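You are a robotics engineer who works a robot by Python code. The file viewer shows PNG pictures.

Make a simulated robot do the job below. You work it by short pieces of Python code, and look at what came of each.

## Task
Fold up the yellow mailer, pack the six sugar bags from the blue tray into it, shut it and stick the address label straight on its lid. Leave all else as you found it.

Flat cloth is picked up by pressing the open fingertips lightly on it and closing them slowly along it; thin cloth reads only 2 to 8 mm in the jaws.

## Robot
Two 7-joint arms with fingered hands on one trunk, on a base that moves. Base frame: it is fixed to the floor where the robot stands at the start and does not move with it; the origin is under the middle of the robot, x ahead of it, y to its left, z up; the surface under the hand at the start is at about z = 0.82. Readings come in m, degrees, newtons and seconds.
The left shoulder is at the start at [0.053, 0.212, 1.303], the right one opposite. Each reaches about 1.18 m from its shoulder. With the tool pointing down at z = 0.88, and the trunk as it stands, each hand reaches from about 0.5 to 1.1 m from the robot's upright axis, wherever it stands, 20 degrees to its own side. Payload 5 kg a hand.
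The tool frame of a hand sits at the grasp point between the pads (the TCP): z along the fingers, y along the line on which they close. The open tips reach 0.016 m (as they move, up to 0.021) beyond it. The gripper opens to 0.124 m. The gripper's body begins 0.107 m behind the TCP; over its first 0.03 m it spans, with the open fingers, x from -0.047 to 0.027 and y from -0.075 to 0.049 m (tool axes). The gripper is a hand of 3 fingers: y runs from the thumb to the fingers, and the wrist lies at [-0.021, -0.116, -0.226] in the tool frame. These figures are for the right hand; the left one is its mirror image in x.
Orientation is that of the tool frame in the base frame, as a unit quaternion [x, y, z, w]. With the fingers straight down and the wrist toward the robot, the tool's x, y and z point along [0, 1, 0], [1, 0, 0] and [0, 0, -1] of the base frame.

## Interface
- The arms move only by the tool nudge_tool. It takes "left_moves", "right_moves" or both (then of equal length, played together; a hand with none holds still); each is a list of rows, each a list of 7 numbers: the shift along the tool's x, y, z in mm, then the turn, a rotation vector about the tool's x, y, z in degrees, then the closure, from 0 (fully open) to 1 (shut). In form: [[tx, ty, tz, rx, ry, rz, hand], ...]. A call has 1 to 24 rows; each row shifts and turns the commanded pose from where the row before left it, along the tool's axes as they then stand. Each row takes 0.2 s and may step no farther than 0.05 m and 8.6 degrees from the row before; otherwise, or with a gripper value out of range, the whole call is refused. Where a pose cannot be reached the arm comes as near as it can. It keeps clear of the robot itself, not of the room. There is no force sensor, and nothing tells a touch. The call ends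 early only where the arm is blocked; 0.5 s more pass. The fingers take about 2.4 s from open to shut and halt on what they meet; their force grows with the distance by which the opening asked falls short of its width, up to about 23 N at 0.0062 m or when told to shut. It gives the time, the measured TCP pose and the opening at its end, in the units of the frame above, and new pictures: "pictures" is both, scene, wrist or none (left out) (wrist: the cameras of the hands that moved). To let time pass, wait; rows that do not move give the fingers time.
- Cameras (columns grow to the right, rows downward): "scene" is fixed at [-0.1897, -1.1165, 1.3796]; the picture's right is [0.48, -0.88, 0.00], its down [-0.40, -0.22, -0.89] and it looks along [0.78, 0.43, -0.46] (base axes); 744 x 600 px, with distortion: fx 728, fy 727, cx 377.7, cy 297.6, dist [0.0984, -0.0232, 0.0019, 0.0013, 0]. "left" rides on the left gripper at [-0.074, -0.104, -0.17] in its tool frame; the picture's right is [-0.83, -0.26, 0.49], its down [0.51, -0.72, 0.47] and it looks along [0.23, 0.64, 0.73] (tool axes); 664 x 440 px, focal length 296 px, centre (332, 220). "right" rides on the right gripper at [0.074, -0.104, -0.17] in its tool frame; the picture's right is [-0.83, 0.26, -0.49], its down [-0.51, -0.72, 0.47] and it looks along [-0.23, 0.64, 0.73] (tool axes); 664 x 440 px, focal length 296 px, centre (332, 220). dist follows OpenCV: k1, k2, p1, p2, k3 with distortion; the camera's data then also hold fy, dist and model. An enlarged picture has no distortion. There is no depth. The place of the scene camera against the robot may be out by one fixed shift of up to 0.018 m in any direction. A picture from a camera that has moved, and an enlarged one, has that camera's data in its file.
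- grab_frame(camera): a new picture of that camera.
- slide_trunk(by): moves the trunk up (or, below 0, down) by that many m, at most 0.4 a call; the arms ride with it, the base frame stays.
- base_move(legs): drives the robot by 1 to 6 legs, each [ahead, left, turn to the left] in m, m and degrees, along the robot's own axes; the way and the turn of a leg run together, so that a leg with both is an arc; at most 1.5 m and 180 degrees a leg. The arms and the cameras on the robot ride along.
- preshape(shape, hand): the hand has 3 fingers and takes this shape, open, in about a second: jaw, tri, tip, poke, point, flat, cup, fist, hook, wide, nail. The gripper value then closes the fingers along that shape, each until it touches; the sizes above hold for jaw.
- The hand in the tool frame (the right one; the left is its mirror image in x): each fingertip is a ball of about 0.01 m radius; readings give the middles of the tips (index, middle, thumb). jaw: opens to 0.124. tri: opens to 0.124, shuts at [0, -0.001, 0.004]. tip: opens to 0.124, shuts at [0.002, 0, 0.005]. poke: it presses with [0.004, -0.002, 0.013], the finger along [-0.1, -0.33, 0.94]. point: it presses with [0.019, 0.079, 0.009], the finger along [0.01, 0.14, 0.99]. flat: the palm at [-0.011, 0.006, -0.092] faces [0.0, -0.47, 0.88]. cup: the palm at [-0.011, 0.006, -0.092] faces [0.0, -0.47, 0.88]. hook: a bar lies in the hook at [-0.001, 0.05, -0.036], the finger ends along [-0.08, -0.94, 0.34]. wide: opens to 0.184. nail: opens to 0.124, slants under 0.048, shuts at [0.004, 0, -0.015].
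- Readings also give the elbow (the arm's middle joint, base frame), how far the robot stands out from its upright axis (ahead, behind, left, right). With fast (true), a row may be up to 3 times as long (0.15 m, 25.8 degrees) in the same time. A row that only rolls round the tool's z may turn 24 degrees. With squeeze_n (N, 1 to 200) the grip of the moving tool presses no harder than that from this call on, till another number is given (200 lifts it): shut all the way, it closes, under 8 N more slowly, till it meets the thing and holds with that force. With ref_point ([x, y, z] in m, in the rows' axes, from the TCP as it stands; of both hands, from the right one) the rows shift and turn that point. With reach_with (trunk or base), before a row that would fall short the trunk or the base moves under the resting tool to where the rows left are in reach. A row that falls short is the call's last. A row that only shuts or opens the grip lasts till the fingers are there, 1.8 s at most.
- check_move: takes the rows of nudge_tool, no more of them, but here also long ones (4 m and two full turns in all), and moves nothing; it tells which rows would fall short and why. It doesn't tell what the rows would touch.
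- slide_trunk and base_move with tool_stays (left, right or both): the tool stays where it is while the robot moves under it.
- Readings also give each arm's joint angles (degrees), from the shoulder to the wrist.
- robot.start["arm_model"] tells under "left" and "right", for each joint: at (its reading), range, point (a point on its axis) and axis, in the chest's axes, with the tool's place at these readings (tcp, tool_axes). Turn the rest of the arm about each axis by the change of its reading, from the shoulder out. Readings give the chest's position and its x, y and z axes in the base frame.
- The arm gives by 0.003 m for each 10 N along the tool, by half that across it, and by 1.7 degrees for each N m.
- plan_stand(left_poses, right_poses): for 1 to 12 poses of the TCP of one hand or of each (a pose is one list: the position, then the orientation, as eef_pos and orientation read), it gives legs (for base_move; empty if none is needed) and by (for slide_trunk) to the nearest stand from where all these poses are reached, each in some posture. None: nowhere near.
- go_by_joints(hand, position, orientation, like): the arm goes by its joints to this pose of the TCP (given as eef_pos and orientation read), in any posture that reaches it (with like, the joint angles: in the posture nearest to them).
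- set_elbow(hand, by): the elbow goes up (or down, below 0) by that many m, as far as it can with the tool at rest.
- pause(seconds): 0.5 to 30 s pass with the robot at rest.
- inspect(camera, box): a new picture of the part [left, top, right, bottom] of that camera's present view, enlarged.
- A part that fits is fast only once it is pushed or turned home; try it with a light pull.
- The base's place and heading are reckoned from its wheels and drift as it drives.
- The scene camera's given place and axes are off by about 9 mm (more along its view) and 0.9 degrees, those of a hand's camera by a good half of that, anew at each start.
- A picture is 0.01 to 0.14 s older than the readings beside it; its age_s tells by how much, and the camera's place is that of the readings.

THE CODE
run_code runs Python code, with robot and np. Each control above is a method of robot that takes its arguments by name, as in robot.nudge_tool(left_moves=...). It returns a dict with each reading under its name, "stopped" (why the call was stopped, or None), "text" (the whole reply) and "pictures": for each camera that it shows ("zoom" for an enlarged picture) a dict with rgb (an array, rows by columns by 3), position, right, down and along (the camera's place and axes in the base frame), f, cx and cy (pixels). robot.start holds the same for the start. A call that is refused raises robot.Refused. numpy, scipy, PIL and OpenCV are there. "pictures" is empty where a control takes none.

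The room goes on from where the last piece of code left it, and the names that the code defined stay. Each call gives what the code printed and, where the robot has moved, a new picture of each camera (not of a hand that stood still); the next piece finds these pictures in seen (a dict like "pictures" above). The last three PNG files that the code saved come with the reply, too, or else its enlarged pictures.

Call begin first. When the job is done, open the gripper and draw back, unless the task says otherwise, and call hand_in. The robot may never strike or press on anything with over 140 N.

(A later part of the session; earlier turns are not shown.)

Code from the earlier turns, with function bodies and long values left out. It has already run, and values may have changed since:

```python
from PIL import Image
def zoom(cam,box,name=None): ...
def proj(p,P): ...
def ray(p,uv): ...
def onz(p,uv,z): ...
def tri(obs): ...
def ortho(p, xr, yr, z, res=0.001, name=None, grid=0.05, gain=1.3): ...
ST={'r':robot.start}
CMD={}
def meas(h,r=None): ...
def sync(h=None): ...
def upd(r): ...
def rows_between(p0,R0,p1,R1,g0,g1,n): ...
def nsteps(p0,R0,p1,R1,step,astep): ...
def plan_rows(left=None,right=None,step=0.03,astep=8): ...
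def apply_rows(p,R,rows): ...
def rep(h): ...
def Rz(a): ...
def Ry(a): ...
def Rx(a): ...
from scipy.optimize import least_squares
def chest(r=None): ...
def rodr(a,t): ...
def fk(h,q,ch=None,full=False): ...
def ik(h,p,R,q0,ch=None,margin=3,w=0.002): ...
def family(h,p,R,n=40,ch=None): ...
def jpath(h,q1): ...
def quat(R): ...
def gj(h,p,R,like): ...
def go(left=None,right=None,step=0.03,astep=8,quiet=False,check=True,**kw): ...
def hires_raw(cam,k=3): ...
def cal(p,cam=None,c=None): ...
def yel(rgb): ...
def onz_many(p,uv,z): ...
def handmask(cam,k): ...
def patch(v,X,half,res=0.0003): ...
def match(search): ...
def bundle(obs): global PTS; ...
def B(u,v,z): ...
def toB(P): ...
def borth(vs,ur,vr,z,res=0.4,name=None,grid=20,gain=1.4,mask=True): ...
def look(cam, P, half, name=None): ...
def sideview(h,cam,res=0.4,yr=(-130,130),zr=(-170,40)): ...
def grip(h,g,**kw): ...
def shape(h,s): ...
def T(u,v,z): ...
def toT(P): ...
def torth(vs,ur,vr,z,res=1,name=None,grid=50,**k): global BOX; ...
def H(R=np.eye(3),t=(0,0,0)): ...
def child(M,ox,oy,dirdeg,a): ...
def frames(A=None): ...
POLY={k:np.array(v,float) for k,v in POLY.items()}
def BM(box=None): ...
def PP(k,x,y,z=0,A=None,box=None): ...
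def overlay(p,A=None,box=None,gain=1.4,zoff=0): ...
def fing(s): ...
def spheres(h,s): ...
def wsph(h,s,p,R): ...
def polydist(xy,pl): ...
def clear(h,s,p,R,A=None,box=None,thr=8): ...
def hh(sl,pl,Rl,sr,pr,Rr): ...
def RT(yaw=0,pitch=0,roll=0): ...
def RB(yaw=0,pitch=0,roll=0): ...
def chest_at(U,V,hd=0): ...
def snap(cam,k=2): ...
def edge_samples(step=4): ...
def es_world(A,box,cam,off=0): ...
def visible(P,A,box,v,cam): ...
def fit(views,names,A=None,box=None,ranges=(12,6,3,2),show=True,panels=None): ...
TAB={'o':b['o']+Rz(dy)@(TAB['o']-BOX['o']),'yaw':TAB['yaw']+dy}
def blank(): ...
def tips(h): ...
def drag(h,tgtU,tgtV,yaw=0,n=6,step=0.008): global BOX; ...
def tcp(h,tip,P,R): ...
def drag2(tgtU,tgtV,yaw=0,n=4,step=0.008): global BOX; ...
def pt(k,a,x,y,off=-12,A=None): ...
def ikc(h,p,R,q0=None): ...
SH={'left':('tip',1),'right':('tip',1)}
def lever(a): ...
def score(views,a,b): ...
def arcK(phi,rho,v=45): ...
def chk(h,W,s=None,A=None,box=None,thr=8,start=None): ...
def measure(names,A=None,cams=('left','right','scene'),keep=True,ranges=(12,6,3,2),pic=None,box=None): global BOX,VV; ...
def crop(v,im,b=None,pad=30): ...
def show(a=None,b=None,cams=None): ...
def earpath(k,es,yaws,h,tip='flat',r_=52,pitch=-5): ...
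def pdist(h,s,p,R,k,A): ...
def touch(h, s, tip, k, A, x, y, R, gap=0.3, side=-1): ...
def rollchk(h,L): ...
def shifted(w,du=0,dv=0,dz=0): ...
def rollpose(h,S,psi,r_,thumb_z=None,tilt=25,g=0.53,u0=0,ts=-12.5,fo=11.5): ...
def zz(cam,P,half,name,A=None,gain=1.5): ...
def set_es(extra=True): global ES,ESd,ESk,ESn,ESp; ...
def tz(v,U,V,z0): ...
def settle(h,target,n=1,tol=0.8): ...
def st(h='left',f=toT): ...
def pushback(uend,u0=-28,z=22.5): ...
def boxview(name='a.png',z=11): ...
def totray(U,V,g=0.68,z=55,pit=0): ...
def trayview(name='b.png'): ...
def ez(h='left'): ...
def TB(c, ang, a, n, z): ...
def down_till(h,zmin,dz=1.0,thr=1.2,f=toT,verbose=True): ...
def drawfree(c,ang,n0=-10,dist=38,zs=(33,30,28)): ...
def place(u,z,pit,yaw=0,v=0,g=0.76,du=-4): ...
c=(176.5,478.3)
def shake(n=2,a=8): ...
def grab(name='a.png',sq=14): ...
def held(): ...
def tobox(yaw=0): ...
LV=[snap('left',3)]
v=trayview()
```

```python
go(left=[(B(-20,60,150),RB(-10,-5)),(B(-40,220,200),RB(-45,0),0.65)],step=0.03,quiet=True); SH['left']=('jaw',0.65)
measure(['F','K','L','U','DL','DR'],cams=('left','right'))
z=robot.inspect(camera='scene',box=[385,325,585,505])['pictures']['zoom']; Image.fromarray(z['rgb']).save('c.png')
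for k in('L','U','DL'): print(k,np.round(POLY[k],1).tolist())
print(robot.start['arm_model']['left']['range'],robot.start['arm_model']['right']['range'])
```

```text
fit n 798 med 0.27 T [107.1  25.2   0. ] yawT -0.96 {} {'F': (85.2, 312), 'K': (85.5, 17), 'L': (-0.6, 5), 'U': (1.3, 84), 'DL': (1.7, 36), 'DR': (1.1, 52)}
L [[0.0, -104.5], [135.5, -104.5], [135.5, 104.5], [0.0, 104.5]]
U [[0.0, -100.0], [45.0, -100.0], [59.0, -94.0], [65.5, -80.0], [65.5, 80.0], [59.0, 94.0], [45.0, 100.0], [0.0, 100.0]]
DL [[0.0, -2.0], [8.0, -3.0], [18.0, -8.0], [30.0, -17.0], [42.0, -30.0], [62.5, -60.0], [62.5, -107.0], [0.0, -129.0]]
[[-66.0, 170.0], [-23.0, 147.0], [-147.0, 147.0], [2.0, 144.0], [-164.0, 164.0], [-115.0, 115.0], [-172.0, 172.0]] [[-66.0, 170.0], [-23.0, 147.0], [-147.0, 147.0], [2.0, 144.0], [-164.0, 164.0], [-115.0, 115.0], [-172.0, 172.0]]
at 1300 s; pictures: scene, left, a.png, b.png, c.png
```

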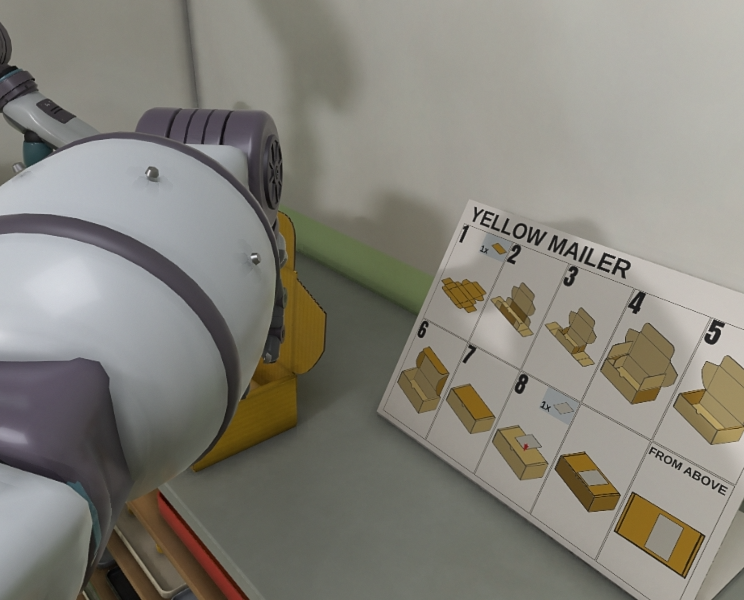

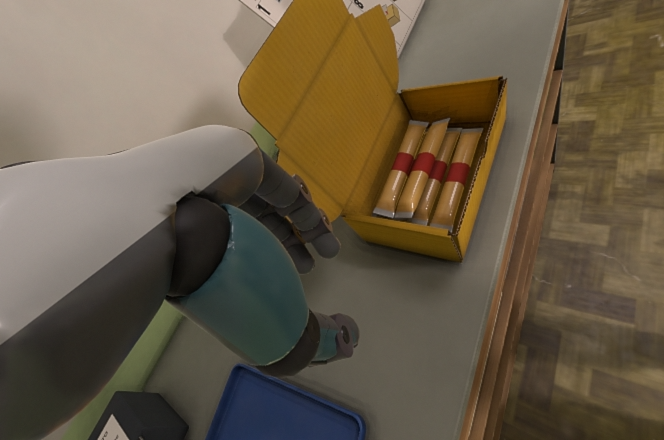

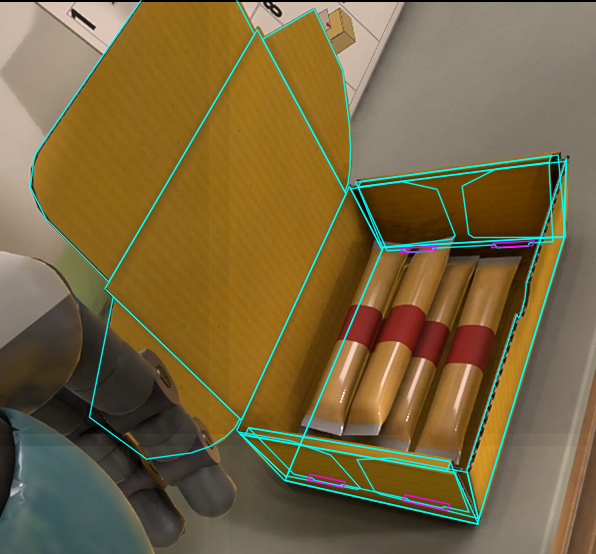

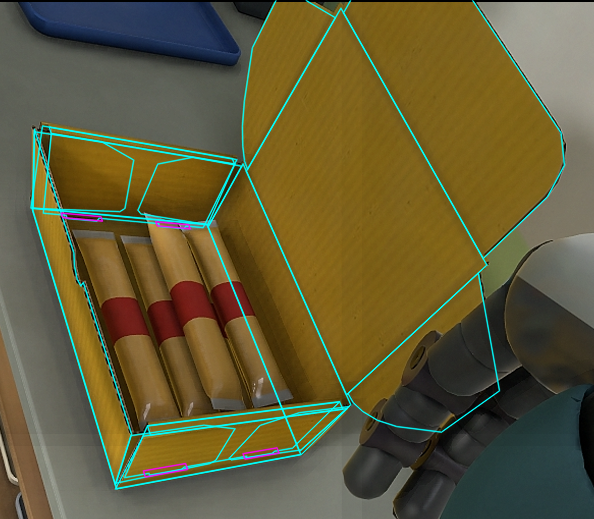

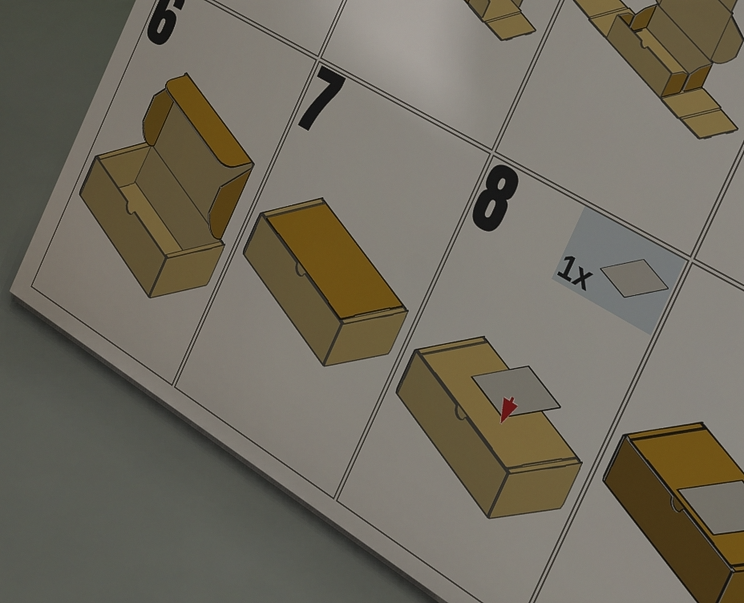

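```python
FI={'index':0,'middle':1,'thumb':2}
def tipc(h,s,name):
    c=np.array(fing(s)[FI[name]],float)[-1].copy()
    if h=='right': c[0]*=-1
    return c
PANELS=['F','K','L','U','DL','DR','SL','SR','TL','TR']
def pdists(C,r,Finv,keys=PANELS):
    Ch=np.c_[C,np.ones(len(C))]; out={}
    for k in keys:
        L=(Finv[k]@Ch.T).T[:,:3]; out[k]=np.hypot(polydist(L[:,:2],POLY[k]),L[:,2])-r-1.5
    return out
def hsolve(h,A,cons,x0,nom,wreg=(0.1,0.1,0.1,10),margin=6,vmin=None,sname='jaw',other=None,extra=None,keys=PANELS):
    # x=(u,v,z,yaw,pitch,roll,g); cons: (finger,panel,x,y,side,gap,wx,wy)
    Fm=frames(A); M=BM(); Finv={k:np.linalg.inv(M@Fm[k]) for k in keys}
    def sh(g): return (sname,g) if sname in('jaw','tip') else sname
    def f(x):
        p=B(*x[:3]); R=RB(*x[3:6]); s=sh(x[6]); res=[]
        C,r,lab=wsph(h,s,p,R); lab=np.array(lab); D=pdists(C,r,Finv,keys)
        mg={k:np.full(len(C),float(margin)) for k in keys}
        for fn,k,px,py,side,gap,wx,wy in cons:
            c=tipc(h,s,fn); L=(Finv[k]@np.r_[p+R@c[:3]/1000,1])[:3]
            res+=[wx*(L[0]-px),wy*(L[1]-py),2*(L[2]-side*(c[3]+1.5+gap))]
            for fn2 in (['thumb'] if fn=='thumb' else ['index','middle']):
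                c2=tipc(h,s,fn2); dist=np.linalg.norm(C-(p+R@c2[:3]/1000),axis=1)*1000
                m=np.char.startswith(lab,fn2); mg[k][m]=np.minimum(margin,min(gap,0)-0.3+dist[m]*0.1)
        for k in keys:
            v=np.maximum(0,mg[k]-D[k]); res.append(1.5*np.sqrt((v**2).sum()/3+1e-12))
        if vmin is not None:
            vv=toB(C)[:,1]*(1 if h=='left' else -1)-r; res.append(np.sqrt((np.maximum(0,vmin-vv)**2).sum()/3+1e-12))
        if other is not None:
            d=np.linalg.norm(C[:,None]-other[0][None],axis=-1)*1000-r[:,None]-other[1][None]
            res.append(np.sqrt((np.maximum(0,15-d.min(1))**2).sum()/3+1e-12))
        if extra: res+=list(extra(x,p,R,s))
        res+=list(np.array(wreg)*(x[3:]-np.array(nom)))
        return np.array(res)
    x0=np.array(x0,float); x0[6]=np.clip(x0[6],0.001,0.949)
    s=least_squares(f,x0,x_scale=[1,1,1,1,1,1,0.01],bounds=([-1e3]*6+[0],[1e3]*6+[0.95]),diff_step=None,max_nfev=60)
    return s.x
def hinfo(h,x,A,cons=(),sname='jaw',thr=8,q0=None):
    p=B(*x[:3]); R=RB(*x[3:6]); s=(sname,x[6]) if sname in('jaw','tip') else sname; Fm=frames(A); M=BM()
    t=[(fn,k,np.round((np.linalg.inv(M@Fm[k])@np.r_[p+R@tipc(h,s,fn)[:3]/1000,1])[:3],0).tolist()) for fn,k,*_ in cons]
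    print(np.round(x[:6],1).tolist(),'g %.2f'%x[6],t,clear(h,s,p,R,A=A,thr=thr),ikc(h,p,R,q0))
def mirror(x): return np.array([x[0],-x[1],x[2],-x[3],x[4],-x[5],x[6]])
import time; t0=time.time()
x=np.array([70,115,170,-110,0,0,0.6]); PL1=[]
for D in (0,10,20,30,40,50,60,70,80,92):
    A={'L':2,'DL':D,'DR':D}
    gap=np.interp(D,[0,45,92],[0,0,22])
    cons=[('thumb','DL',44,-98,-1,0,0.5,0.3),('middle','L',100,80,1,gap,0.05,0.15)]
    x=hsolve('left',A,cons,x,(np.interp(D,[0,60,92],[-110,-92,-88]),0,0,0.6),wreg=(0.1,0.1,0.1,5),vmin=12); PL1.append((D,x.copy()))
    print(D,end=' '); hinfo('left',x,A,cons)
print(time.time()-t0)
```

```text
0 [73.4, 117.0, 174.6, -120.6, -1.3, 3.9] g 0.58 [('thumb', 'DL', [44.0, -98.0, -12.0]), ('middle', 'L', [99.0, 79.0, 11.0])] {'L': (-0.0, 'middle2'), 'U': (6.0, 'palm0'), 'DL': (-0.0, 'thumb3')} ('ok', [67, 19, -40, 53, 83, -103, -97], [-176, 349, 351])
10 [69.2, 117.2, 174.7, -114.7, -0.9, 3.1] g 0.59 [('thumb', 'DL', [44.0, -98.0, -12.0]), ('middle', 'L', [98.0, 79.0, 11.0])] {'L': (-0.0, 'middle2'), 'U': (6.0, 'palm0'), 'DL': (-0.0, 'thumb3')} ('ok', [66, 21, -40, 57, 83, -100, -91], [-185, 362, 343])
20 [65.0, 116.7, 174.9, -108.8, -0.8, 2.6] g 0.61 [('thumb', 'DL', [44.0, -98.0, -12.0]), ('middle', 'L', [98.0, 79.0, 11.0])] {'L': (-0.0, 'middle2'), 'U': (6.0, 'palm0'), 'DL': (-0.0, 'thumb3')} ('ok', [64, 22, -40, 61, 83, -97, -84], [-195, 374, 334])
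30 [61.0, 115.4, 175.1, -102.8, -0.7, 2.2] g 0.62 [('thumb', 'DL', [44.0, -98.0, -12.0]), ('middle', 'L', [98.0, 80.0, 11.0])] {'L': (-0.0, 'middle2'), 'U': (6.0, 'palm0'), 'DL': (-0.0, 'thumb3')} ('ok', [63, 24, -39, 65, 83, -94, -78], [-205, 386, 326])
40 [57.1, 113.2, 174.3, -97.0, 1.0, 2.6] g 0.64 [('thumb', 'DL', [44.0, -98.0, -13.0]), ('middle', 'L', [97.0, 80.0, 12.0])] {'L': (0.0, 'middle2'), 'U': (5.9, 'middle1'), 'DL': (0.0, 'thumb3')} ('ok', [61, 25, -40, 70, 81, -90, -71], [-215, 399, 320])
50 [52.5, 110.7, 175.1, -93.1, 0.2, 1.7] g 0.66 [('thumb', 'DL', [44.0, -98.0, -13.0]), ('middle', 'L', [98.0, 80.0, 14.0])] {'L': (2.4, 'middle2'), 'U': (6.0, 'middle1'), 'DL': (0.0, 'thumb3')} ('ok', [60, 26, -40, 72, 81, -89, -66], [-221, 405, 315])
60 [47.1, 107.9, 175.6, -91.8, -0.5, 0.1] g 0.70 [('thumb', 'DL', [44.0, -98.0, -13.0]), ('middle', 'L', [98.0, 79.0, 19.0])] {'L': (7.0, 'middle2'), 'DL': (0.0, 'thumb3')} ('ok', [60, 26, -39, 72, 82, -89, -64], [-223, 405, 312])
70 [42.1, 104.6, 175.7, -91.5, -0.5, 0.1] g 0.74 [('thumb', 'DL', [44.0, -98.0, -13.0]), ('middle', 'L', [98.0, 79.0, 23.0])] {'DL': (0.0, 'thumb3')} ('ok', [60, 27, -39, 73, 82, -88, -63], [-226, 408, 310])
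80 [37.6, 101.1, 175.8, -92.4, -0.5, 0.1] g 0.79 [('thumb', 'DL', [44.0, -98.0, -13.0]), ('middle', 'L', [98.0, 78.0, 28.0])] {'DL': (0.0, 'thumb3')} ('ok', [59, 27, -40, 74, 82, -89, -63], [-226, 408, 309])
92 [33.0, 96.6, 175.8, -96.1, -0.7, 0.1] g 0.85 [('thumb', 'DL', [45.0, -98.0, -13.0]), ('middle', 'L', [98.0, 77.0, 33.0])] {'DL': (0.0, 'thumb3')} ('ok', [60, 26, -40, 73, 83, -91, -66], [-223, 402, 309])
3.353767156600952
at 1300 s; pictures: none, as the robot has not moved
```

```python
x=PL1[0][1].copy(); PL1=[]
for D in (-1,0,10,20,30,40,50,60,70,80,92):
    A={'L':-0.6,'DL':1.5,'DR':1.5} if D<0 else {'L':np.interp(D,[0,20],[0,2]),'DL':D,'DR':D}
    gap=np.interp(D,[-1,0,45,92],[5,0,0,22]); gt=6 if D<0 else 0
    cons=[('thumb','DL',np.interp(D,[0,92],[50,40]),-np.interp(D,[0,92],[97,94]),-1,gt,0.5,0.3),('middle','L',100,80,1,gap,0.05,np.interp(D,[40,60],[0.15,0.01]))]
    x=hsolve('left',A,cons,x,(np.interp(D,[0,60,92],[-110,-92,-88]),0,0,0.62),wreg=(0.1,0.1,0.1,np.interp(D,[40,60],[5,30])),vmin=14); PL1.append((D,x.copy()))
    print(D,end=' '); hinfo('left',x,A,cons); print('   R',ikc('right',B(*mirror(x)[:3]),RB(*mirror(x)[3:6])))
def X(x,dz=0,du=0,dv=0): return (B(x[0]+du,x[1]+dv,x[2]+dz),RB(*x[3:6]),float(x[6]))
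x=PL1[0][1]
SH['left']=SH['right']=('jaw',x[6])
WL=[(B(20,190,270),RB(-90),x[6]),X(x,90,0,12),X(x,20,0,4),X(x)]
WR=[(B(20,-190,270),RB(90),x[6]),X(mirror(x),90,0,-12),X(mirror(x),20,0,-4),X(mirror(x))]
chk('left',WL); chk('right',WR)
```

```text
-1 [78.0, 120.7, 173.0, -124.1, -2.4, 0.9] g 0.51 [('thumb', 'DL', [50.0, -97.0, -18.0]), ('middle', 'L', [97.0, 79.0, 16.0])] {'L': (5.0, 'middle2'), 'U': (6.0, 'palm0'), 'DL': (6.0, 'thumb3')} ('ok', [70, 16, -41, 45, 82, -107, -102], [-160, 324, 370])
   R ('ok', [73, 18, -54, 48, 94, -99, -97], [-155, -329, 387])
0 [76.8, 120.3, 173.5, -118.7, -2.1, 2.3] g 0.55 [('thumb', 'DL', [50.0, -97.0, -12.0]), ('middle', 'L', [98.0, 80.0, 11.0])] {'L': (-0.0, 'middle2'), 'U': (6.0, 'palm0'), 'DL': (-0.0, 'thumb3')} ('ok', [68, 18, -40, 51, 83, -103, -97], [-173, 344, 356])
   R ('ok', [72, 21, -54, 54, 94, -95, -91], [-166, -351, 377])
10 [70.4, 119.8, 173.4, -112.8, -1.2, 2.4] g 0.56 [('thumb', 'DL', [49.0, -97.0, -12.0]), ('middle', 'L', [97.0, 80.0, 11.0])] {'L': (-0.0, 'middle2'), 'U': (6.0, 'palm0'), 'DL': (-0.0, 'thumb3')} ('ok', [66, 21, -40, 57, 83, -100, -89], [-186, 362, 342])
   R ('ok', [70, 23, -54, 60, 94, -90, -84], [-177, -373, 370])
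20 [64.3, 118.6, 173.5, -107.0, -1.1, 2.8] g 0.58 [('thumb', 'DL', [48.0, -96.0, -12.0]), ('middle', 'L', [97.0, 80.0, 11.0])] {'L': (-0.0, 'middle2'), 'U': (6.0, 'palm0'), 'DL': (-0.0, 'thumb3')} ('ok', [64, 23, -39, 62, 83, -96, -83], [-199, 379, 330])
   R ('ok', [69, 26, -54, 65, 94, -86, -77], [-188, -392, 363])
30 [60.2, 116.6, 173.5, -101.3, -1.1, 2.4] g 0.61 [('thumb', 'DL', [47.0, -96.0, -12.0]), ('middle', 'L', [97.0, 80.0, 12.0])] {'L': (0.0, 'middle2'), 'U': (6.0, 'palm0'), 'DL': (-0.0, 'thumb3')} ('ok', [62, 24, -39, 66, 83, -93, -76], [-209, 390, 322])
   R ('ok', [68, 28, -55, 68, 93, -82, -71], [-197, -405, 359])
40 [56.4, 113.9, 172.7, -95.9, -0.0, 3.3] g 0.63 [('thumb', 'DL', [46.0, -96.0, -13.0]), ('middle', 'L', [96.0, 80.0, 12.0])] {'L': (0.0, 'middle2'), 'U': (6.0, 'middle1'), 'DL': (0.0, 'thumb3')} ('ok', [60, 26, -40, 71, 81, -89, -70], [-220, 404, 315])
   R ('ok', [67, 30, -56, 73, 91, -78, -64], [-205, -419, 358])
50 [52.2, 109.0, 173.2, -92.4, -0.8, 2.2] g 0.63 [('thumb', 'DL', [45.0, -95.0, -13.0]), ('middle', 'L', [96.0, 76.0, 14.0])] {'L': (2.4, 'middle2'), 'U': (6.0, 'middle1'), 'DL': (0.0, 'thumb3')} ('ok', [60, 26, -39, 72, 81, -88, -66], [-225, 407, 311])
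   R ('ok', [67, 30, -56, 74, 91, -76, -60], [-209, -424, 355])
60 [47.3, 102.5, 173.4, -91.8, -1.1, 0.3] g 0.62 [('thumb', 'DL', [43.0, -95.0, -13.0]), ('middle', 'L', [96.0, 69.0, 19.0])] {'L': (7.0, 'middle2'), 'DL': (0.0, 'thumb3')} ('ok', [60, 26, -39, 72, 82, -88, -64], [-223, 403, 310])
   R ('ok', [67, 30, -56, 74, 91, -77, -58], [-207, -419, 354])
70 [42.9, 96.2, 173.3, -92.2, -1.3, 0.3] g 0.62 [('thumb', 'DL', [42.0, -95.0, -12.0]), ('middle', 'L', [96.0, 62.0, 23.0])] {'DL': (-0.0, 'thumb3')} ('ok', [59, 26, -39, 73, 82, -88, -64], [-224, 402, 308])
   R ('ok', [66, 29, -56, 75, 91, -77, -58], [-207, -418, 353])
80 [39.0, 89.5, 173.2, -93.6, -1.4, 0.3] g 0.62 [('thumb', 'DL', [41.0, -95.0, -12.0]), ('middle', 'L', [96.0, 55.0, 28.0])] {'DL': (-0.0, 'thumb3')} ('ok', [59, 25, -40, 73, 82, -89, -64], [-224, 399, 307])
   R ('ok', [66, 29, -56, 75, 91, -77, -59], [-206, -415, 351])
92 [35.3, 82.2, 175.4, -96.4, -5.9, 0.6] g 0.63 [('thumb', 'DL', [40.0, -94.0, -13.0]), ('middle', 'L', [100.0, 48.0, 33.0])] {'DL': (0.0, 'thumb3')} ('ok', [58, 25, -37, 72, 85, -90, -68], [-226, 394, 300])
   R ('ok', [65, 28, -53, 74, 95, -78, -63], [-210, -411, 341])
0 {} hh 300 ik ok [62, 34, -35, 80, 87, -96, -59] [-240, 467, 345]
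1 {} hh 254 ik ok [75, 19, -42, 50, 88, -111, -97] [-152, 346, 408]
2 {'L': (6.8, 'middle2'), 'DL': (5.7, 'thumb3')} hh 238 ik ok [72, 18, -44, 46, 86, -107, -101] [-158, 335, 383]
3 {'L': (5.0, 'middle2'), 'DL': (5.3, 'thumb3'), 'U': (6.1, 'palm0')} hh 235 ik ok [71, 17, -44, 45, 85, -106, -102] [-159, 330, 376]
0 {} hh 292 ik ok [69, 39, -52, 83, 96, -83, -53] [-234, -491, 395]
1 {} hh 245 ik ok [79, 21, -56, 53, 99, -102, -92] [-147, -352, 429]
2 {'L': (6.8, 'middle2'), 'DR': (5.2, 'thumb3')} hh 229 ik ok [75, 19, -57, 49, 97, -99, -96] [-152, -339, 402]
3 {'L': (5.0, 'middle2'), 'DR': (4.7, 'thumb3'), 'U': (6.1, 'palm0')} hh 226 ik ok [74, 19, -58, 48, 97, -98, -97] [-153, -333, 395]
at 1300 s; pictures: none, as the robot has not moved
```

```python
xa=np.array([40,245,215,-100,0,0,x[6]]); xb=np.array([x[0],215,200,-122,x[4],x[5],x[6]])
WL=[X(xa),X(xb),X(x,15,0,8)]; WR=[X(mirror(xa)),X(mirror(xb)),X(mirror(x),15,0,-8)]
chk('left',WL); chk('right',WR)
go(left=WL[:2],right=WR[:2],step=0.025,astep=7)
print((meas('left')[0]-CMD['left'][0])*1000,(meas('right')[0]-CMD['right'][0])*1000)
measure(['L','U','DL','DR'],cams=('left','right'),keep=False);
```

```text
0 {} hh 338 ik ok [63, 33, -35, 67, 86, -101, -78] [-232, 456, 346]
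1 {} hh 325 ik ok [72, 23, -41, 45, 85, -110, -105] [-168, 376, 391]
2 {'DL': (5.2, 'middle2'), 'L': (6.3, 'middle2')} hh 242 ik ok [72, 17, -43, 46, 84, -108, -102] [-159, 334, 379]
0 {} hh 335 ik ok [68, 38, -51, 72, 97, -89, -72] [-231, -479, 382]
1 {} hh 317 ik ok [75, 26, -55, 50, 98, -102, -98] [-170, -390, 404]
2 {'DR': (4.7, 'thumb3'), 'L': (6.3, 'middle2')} hh 233 ik ok [75, 19, -56, 49, 96, -99, -96] [-154, -339, 398]
left pos [ 0.5764 -0.382   1.0205] err mm [1.2 3.1 1. ] rot err [-0.3 -0.2 -0.2] w 0.0587 q [73.5, 23.7, -45.4, 44.1, 88.5, -108.5, -105.7]
right pos [ 0.4067 -0.7829  1.0169] err mm [ 1.2 -2.7 -2.6] rot err [0.1 0.2 0.1] w 0.0594 q [76.7, 26.2, -60.8, 48.7, 102.3, -99.7, -99.7]
[1.1814 3.1205 1.    ] [ 1.1796 -2.6814 -2.6   ]
fit n 449 med 0.16 T [106.1  27.1   0. ] yawT -0.75 {} {'L': (0.1, 0), 'U': (1.3, 0), 'DL': (-3.2, 30), 'DR': (-0.7, 26)}
at 1303 s; pictures: scene, right, left, a.png, b.png
```

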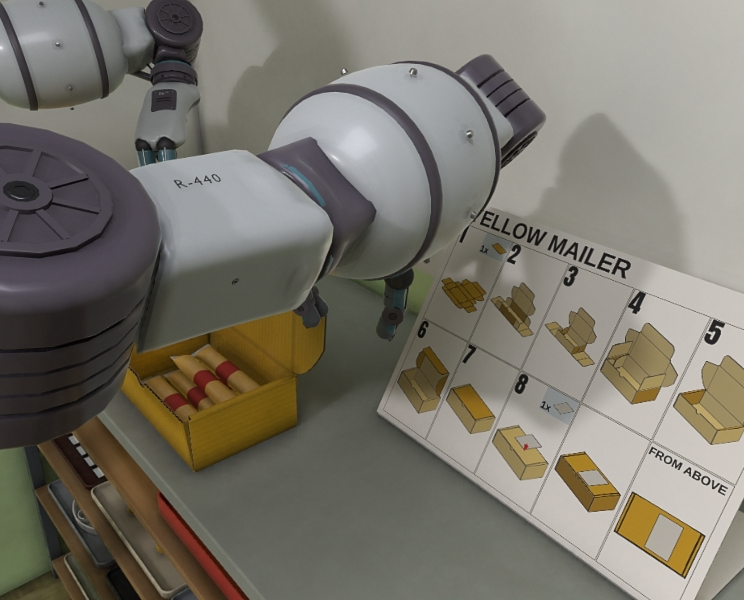

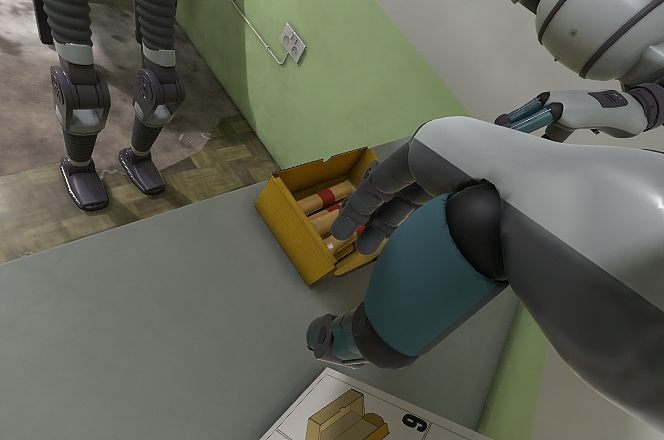

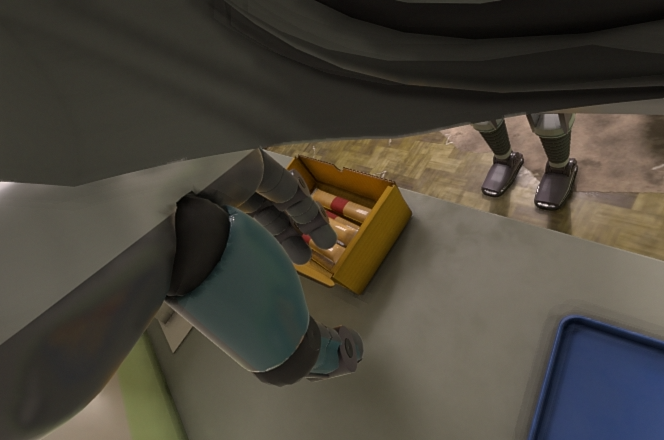

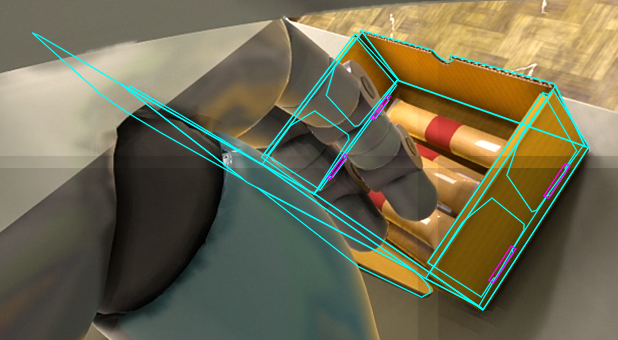

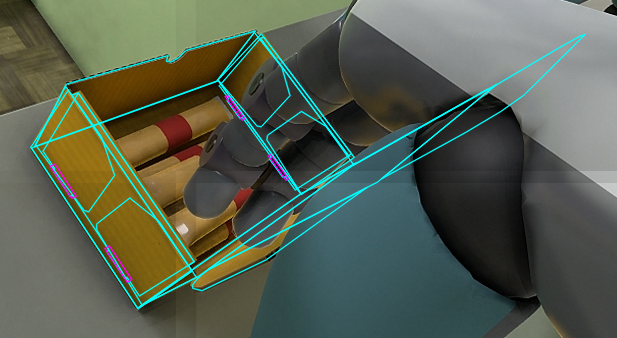

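```python
BOX={'o':T(106.5,26,0),'yaw':TAB['yaw']-0.8}
EE={'left':np.array([0.001,0.0025,0.001]),'right':np.array([0.001,-0.0027,-0.002])}
def XL(x,**k): w=X(x,**k); return (w[0]-EE['left'],w[1],w[2])
def XR(x,**k): w=X(mirror(x),**{kk:(-v if kk=='dv' else v) for kk,v in k.items()}); return (w[0]-EE['right'],w[1],w[2])
def both(xs,step=0.003,astep=2.5,**k):
    go(left=[XL(x,**k) for x in xs],right=[XR(x,**k) for x in xs],step=step,astep=astep,quiet=True)
    SH['left']=SH['right']=('jaw',xs[-1][6])
    for h in('left','right'): st(h,toB)
both([x],step=0.012,dz=15,dv=8)
both([x],step=0.005)
both([p[1] for p in PL1[1:6]])
def views(A=None,cams=('scene','left','right'),P=None,half=0.17):
    for c,n in zip(cams,('a.png','b.png','c.png')):
        zz(c,B(20,0,130) if P is None else P,half,n,A=A)
views({'L':2,'DL':40,'DR':40})
```

```text
left [ 77.5 129.1 188.3] err [0.7 3.1 1.3] w 58.7 [[47.8, 100.5, 184.2], [68.9, 86.8, 185.7], [99.6, 162.9, 182.3]]
right [  77.1 -128.1  188.6] err [ 0.4 -1.8 -1.4] w 59.4 [[46.8, -99.6, 184.4], [68.6, -85.8, 184.9], [99.9, -162.4, 182.8]]
left [ 77.9 121.2 174.3] err [1.1 3.  2.3] w 58.7 [[48.1, 92.6, 170.2], [69.3, 78.9, 171.7], [99.9, 155.0, 168.3]]
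right [  76.9 -120.   174.3] err [ 0.3 -1.7 -0.7] w 59.4 [[46.7, -91.5, 170.1], [68.4, -77.7, 170.6], [99.8, -154.3, 168.5]]
left [ 54.8 115.5 174.1] err [0.2 4.6 2.4] w 41.4 [[43.9, 88.1, 170.2], [67.1, 83.0, 170.9], [58.9, 146.5, 170.5]]
right [  55.9 -114.7  172.9] err [ 0.1 -3.3 -1.8] w 45.1 [[44.1, -82.9, 167.0], [68.0, -81.0, 169.3], [59.2, -148.4, 168.7]]
at 1311 s; pictures: scene, right, left, a.png, b.png, c.png
```

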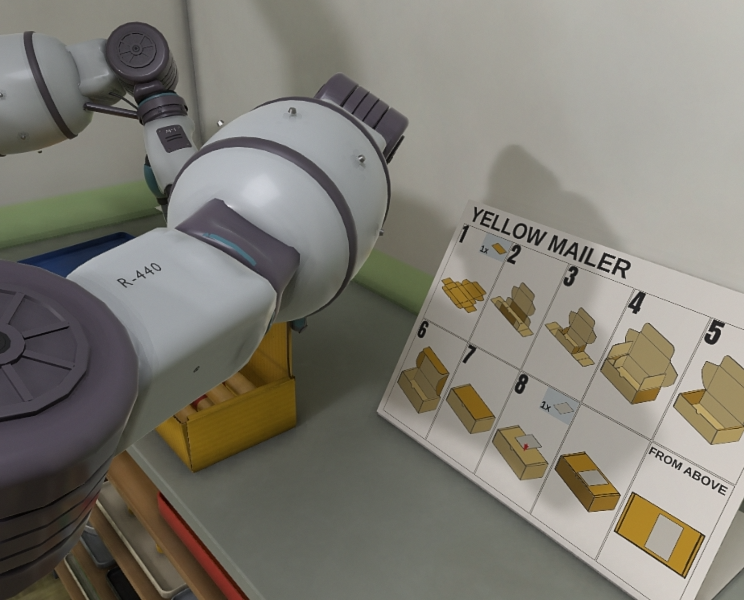

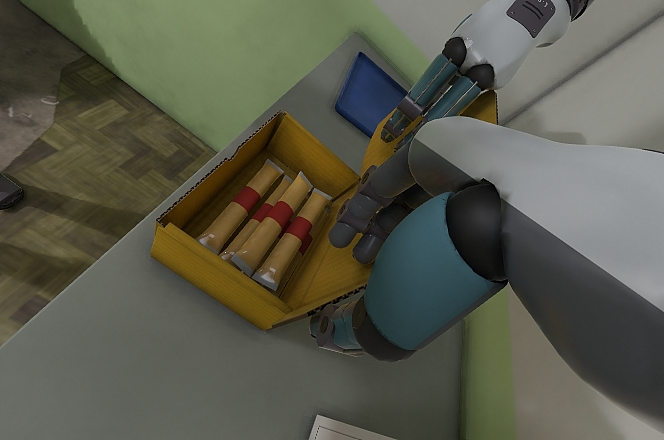

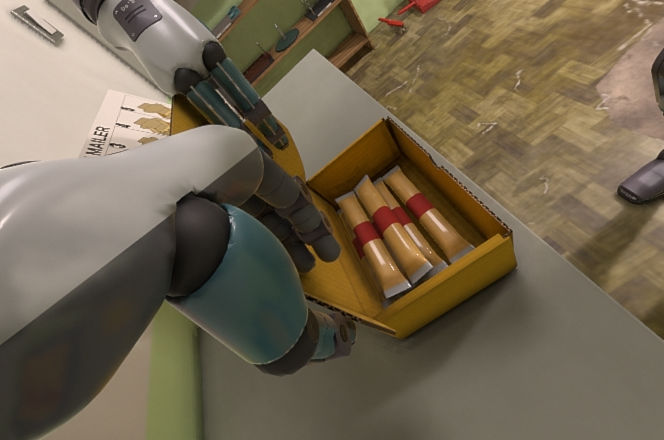

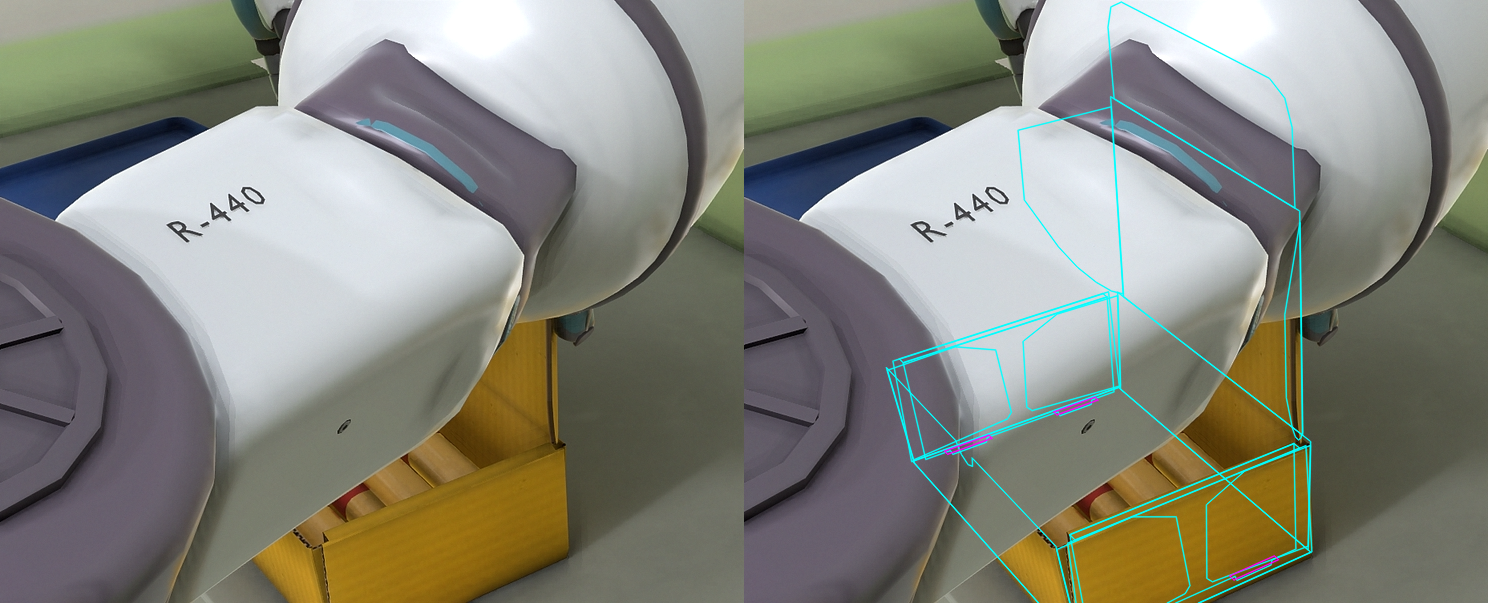

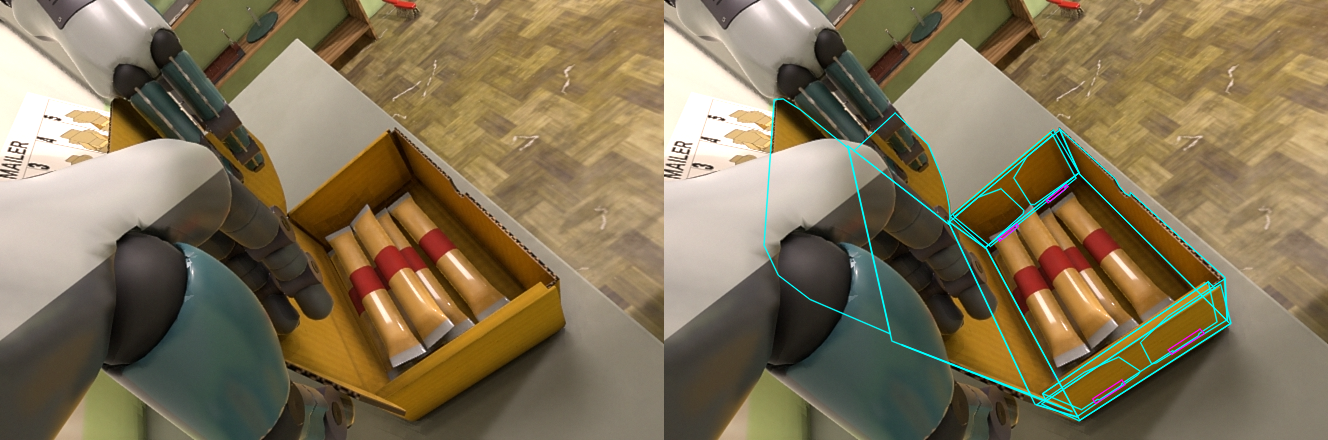

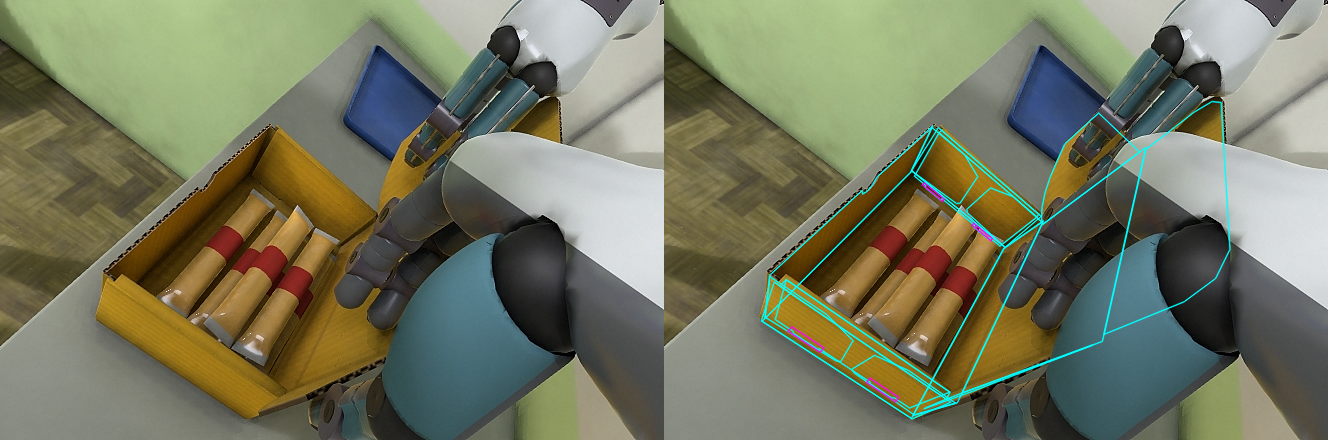

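```python
both([p[1] for p in PL1[6:]],dv=-1.5)
views({'L':2,'DL':92,'DR':92})
measure(['L','U','DL','DR'],A={'L':2,'DL':92,'DR':92},cams=('left','right'),keep=False,pic=());
```

```text
left [ 35.6  82.1 175.3] err [1.8 3.7 0.9] w 44.6 [[23.6, 49.3, 172.9], [48.1, 47.1, 173.3], [39.5, 114.9, 168.2]]
right [ 34.  -81.8 177.7] err [-0.6 -3.2  0.3] w 44.8 [[21.8, -49.6, 175.3], [47.1, -47.3, 175.7], [38.4, -114.6, 170.7]]
fit n 639 med 0.45 T [103.   25.3   0. ] yawT -0.9 {} {'L': (4.5, 9), 'U': (1.3, 0), 'DL': (87.8, 36), 'DR': (92.0, 45)}
at 1314 s; pictures: scene, right, left, c.png, a.png, b.png
```

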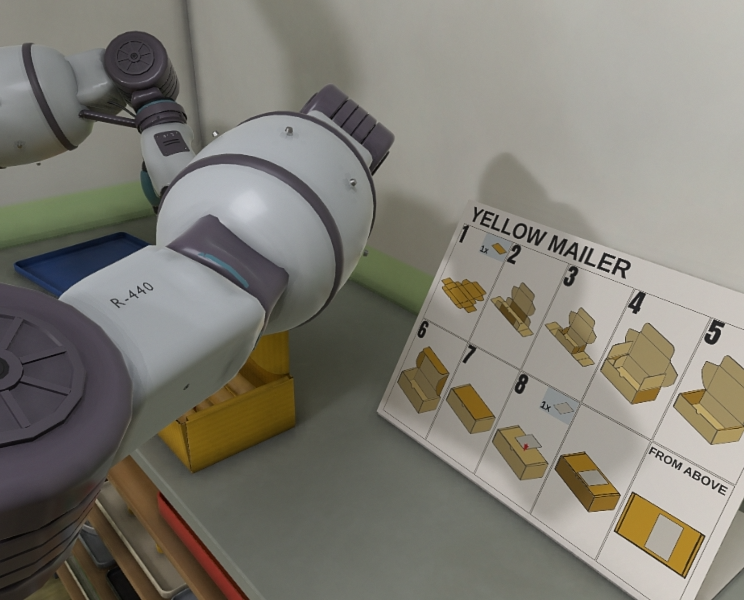

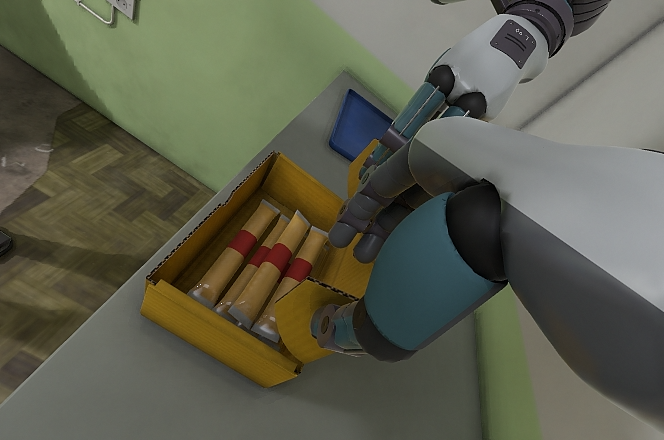

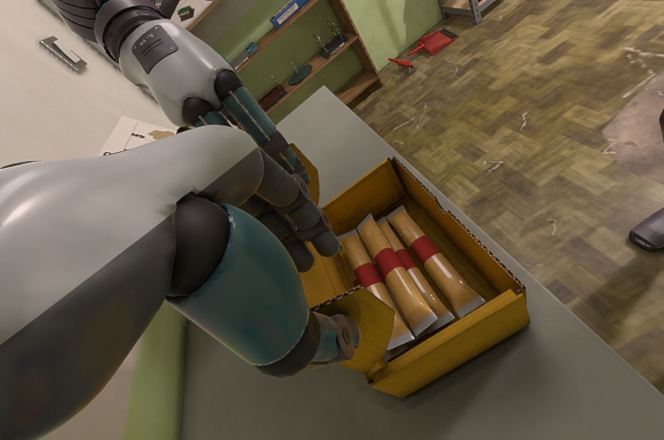

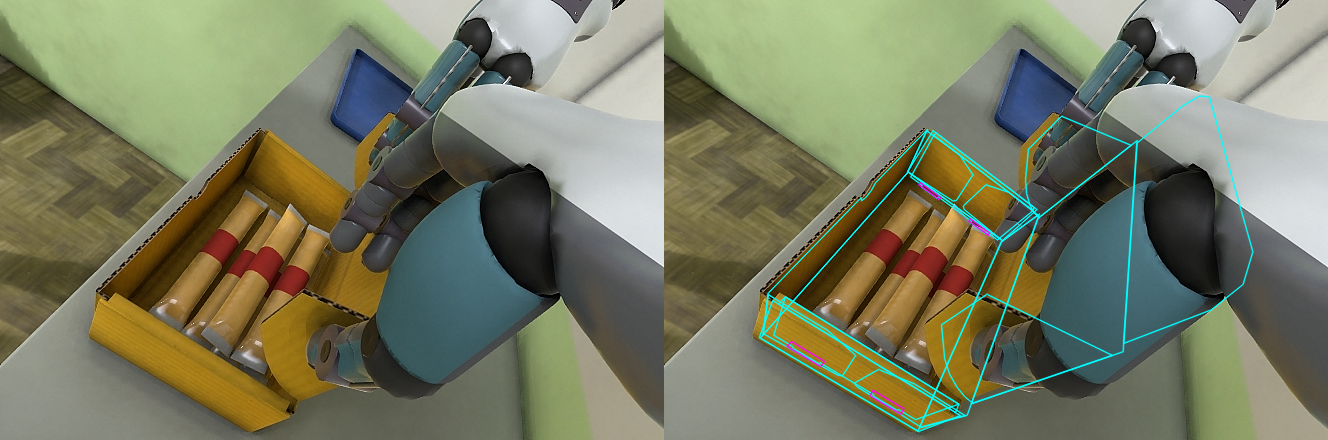

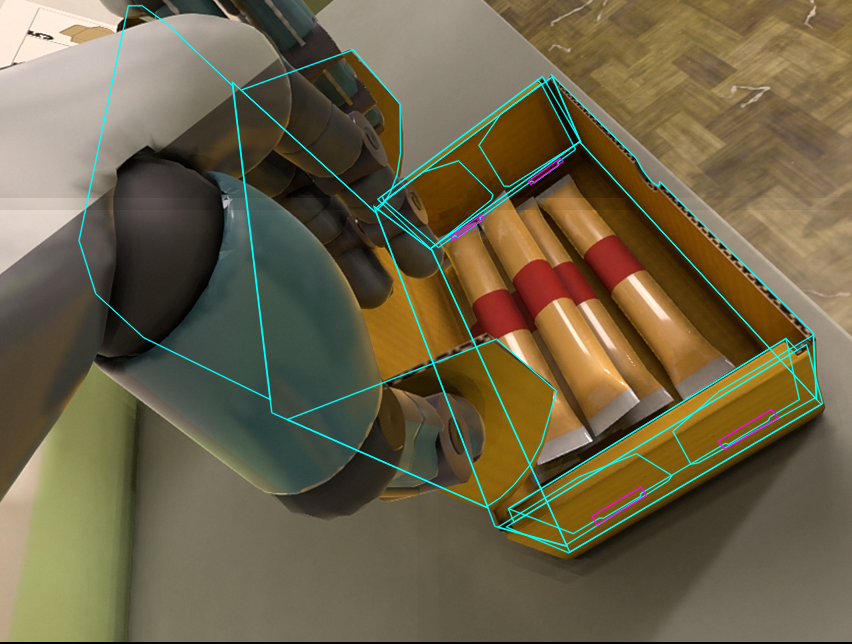

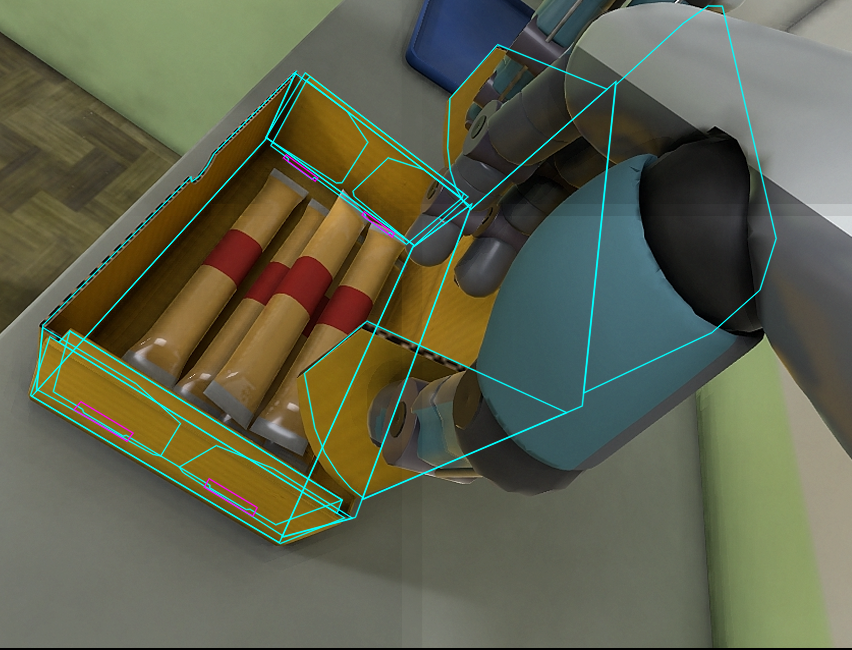

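```python
BOX={'o':T(103.5,25.5,0),'yaw':TAB['yaw']-0.85}
xe=PL1[-1][1]
x1=np.array([38,104,175,-92,-3,0,0.62]); x2=np.array([30,112,185,-90,0,0,0.58]); x3=np.array([15,120,245,-85,0,0,0.58]); x4=np.array([-30,215,235,-50,0,0,0.65])
A={'L':3,'DL':66,'DR':66}
chk('left',[X(x1),X(x2),X(x3),X(x4)],A=A,s=('jaw',0.6))
both([x1],step=0.004); both([x2,x3],step=0.008); both([x4],step=0.025,astep=7)
measure(['L','U','DL','DR'],A=A,cams=('left','right','scene'));
```

```text
0 {'DL': (-11.1, 'thumb3')} hh (26.8, 'middle0', 'middle0') ik ok [59, 28, -41, 74, 86, -87, -64] [-232, 419, 312]
1 {'DL': (5.7, 'thumb3')} hh 46 ik ok [59, 30, -42, 77, 84, -87, -59] [-236, 431, 316]
2 {} hh 51 ik ok [60, 33, -39, 85, 84, -88, -50] [-241, 453, 330]
3 {} hh 87 ik ok [46, 45, -29, 103, 70, -78, -17] [-345, 540, 305]
left [ 37.1 104.1 174.2] err [0.2 2.9 0.2] w 44.6 [[27.4, 70.6, 170.4], [52.0, 70.1, 170.6], [38.5, 137.8, 169.5]]
right [  38.5 -105.   175.1] err [ 1.1 -3.8 -1.9] w 46.6 [[28.8, -72.1, 171.2], [54.2, -71.7, 171.6], [38.5, -138.6, 170.4]]
left [ 14.9 121.8 244.6] err [1.7 4.2 0.6] w 48.7 [[8.3, 85.5, 239.6], [34.2, 88.2, 239.9], [12.3, 158.0, 240.6]]
right [  14.7 -119.2  246. ] err [ 1.  -1.8 -1. ] w 50.9 [[9.1, -82.9, 240.8], [33.3, -85.5, 241.3], [11.9, -156.1, 242.6]]
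left [-30.9 215.9 236.1] err [0.5 3.7 2.1] w 44.0 [[-16.7, 186.7, 231.4], [1.7, 202.1, 230.9], [-51.9, 239.7, 233.0]]
right [ -29.2 -216.5  236.1] err [ 1.1 -4.4 -0.9] w 44.7 [[-15.7, -187.2, 230.9], [3.0, -203.7, 230.8], [-50.5, -241.6, 232.4]]
fit n 1116 med 0.29 T [103.2  24.6   0. ] yawT -1.32 {} {'L': (6.5, 43), 'U': (-4.7, 135), 'DL': (63.6, 38), 'DR': (58.1, 66)}
at 1321 s; pictures: scene, right, left, a.png, b.png, c.png
```

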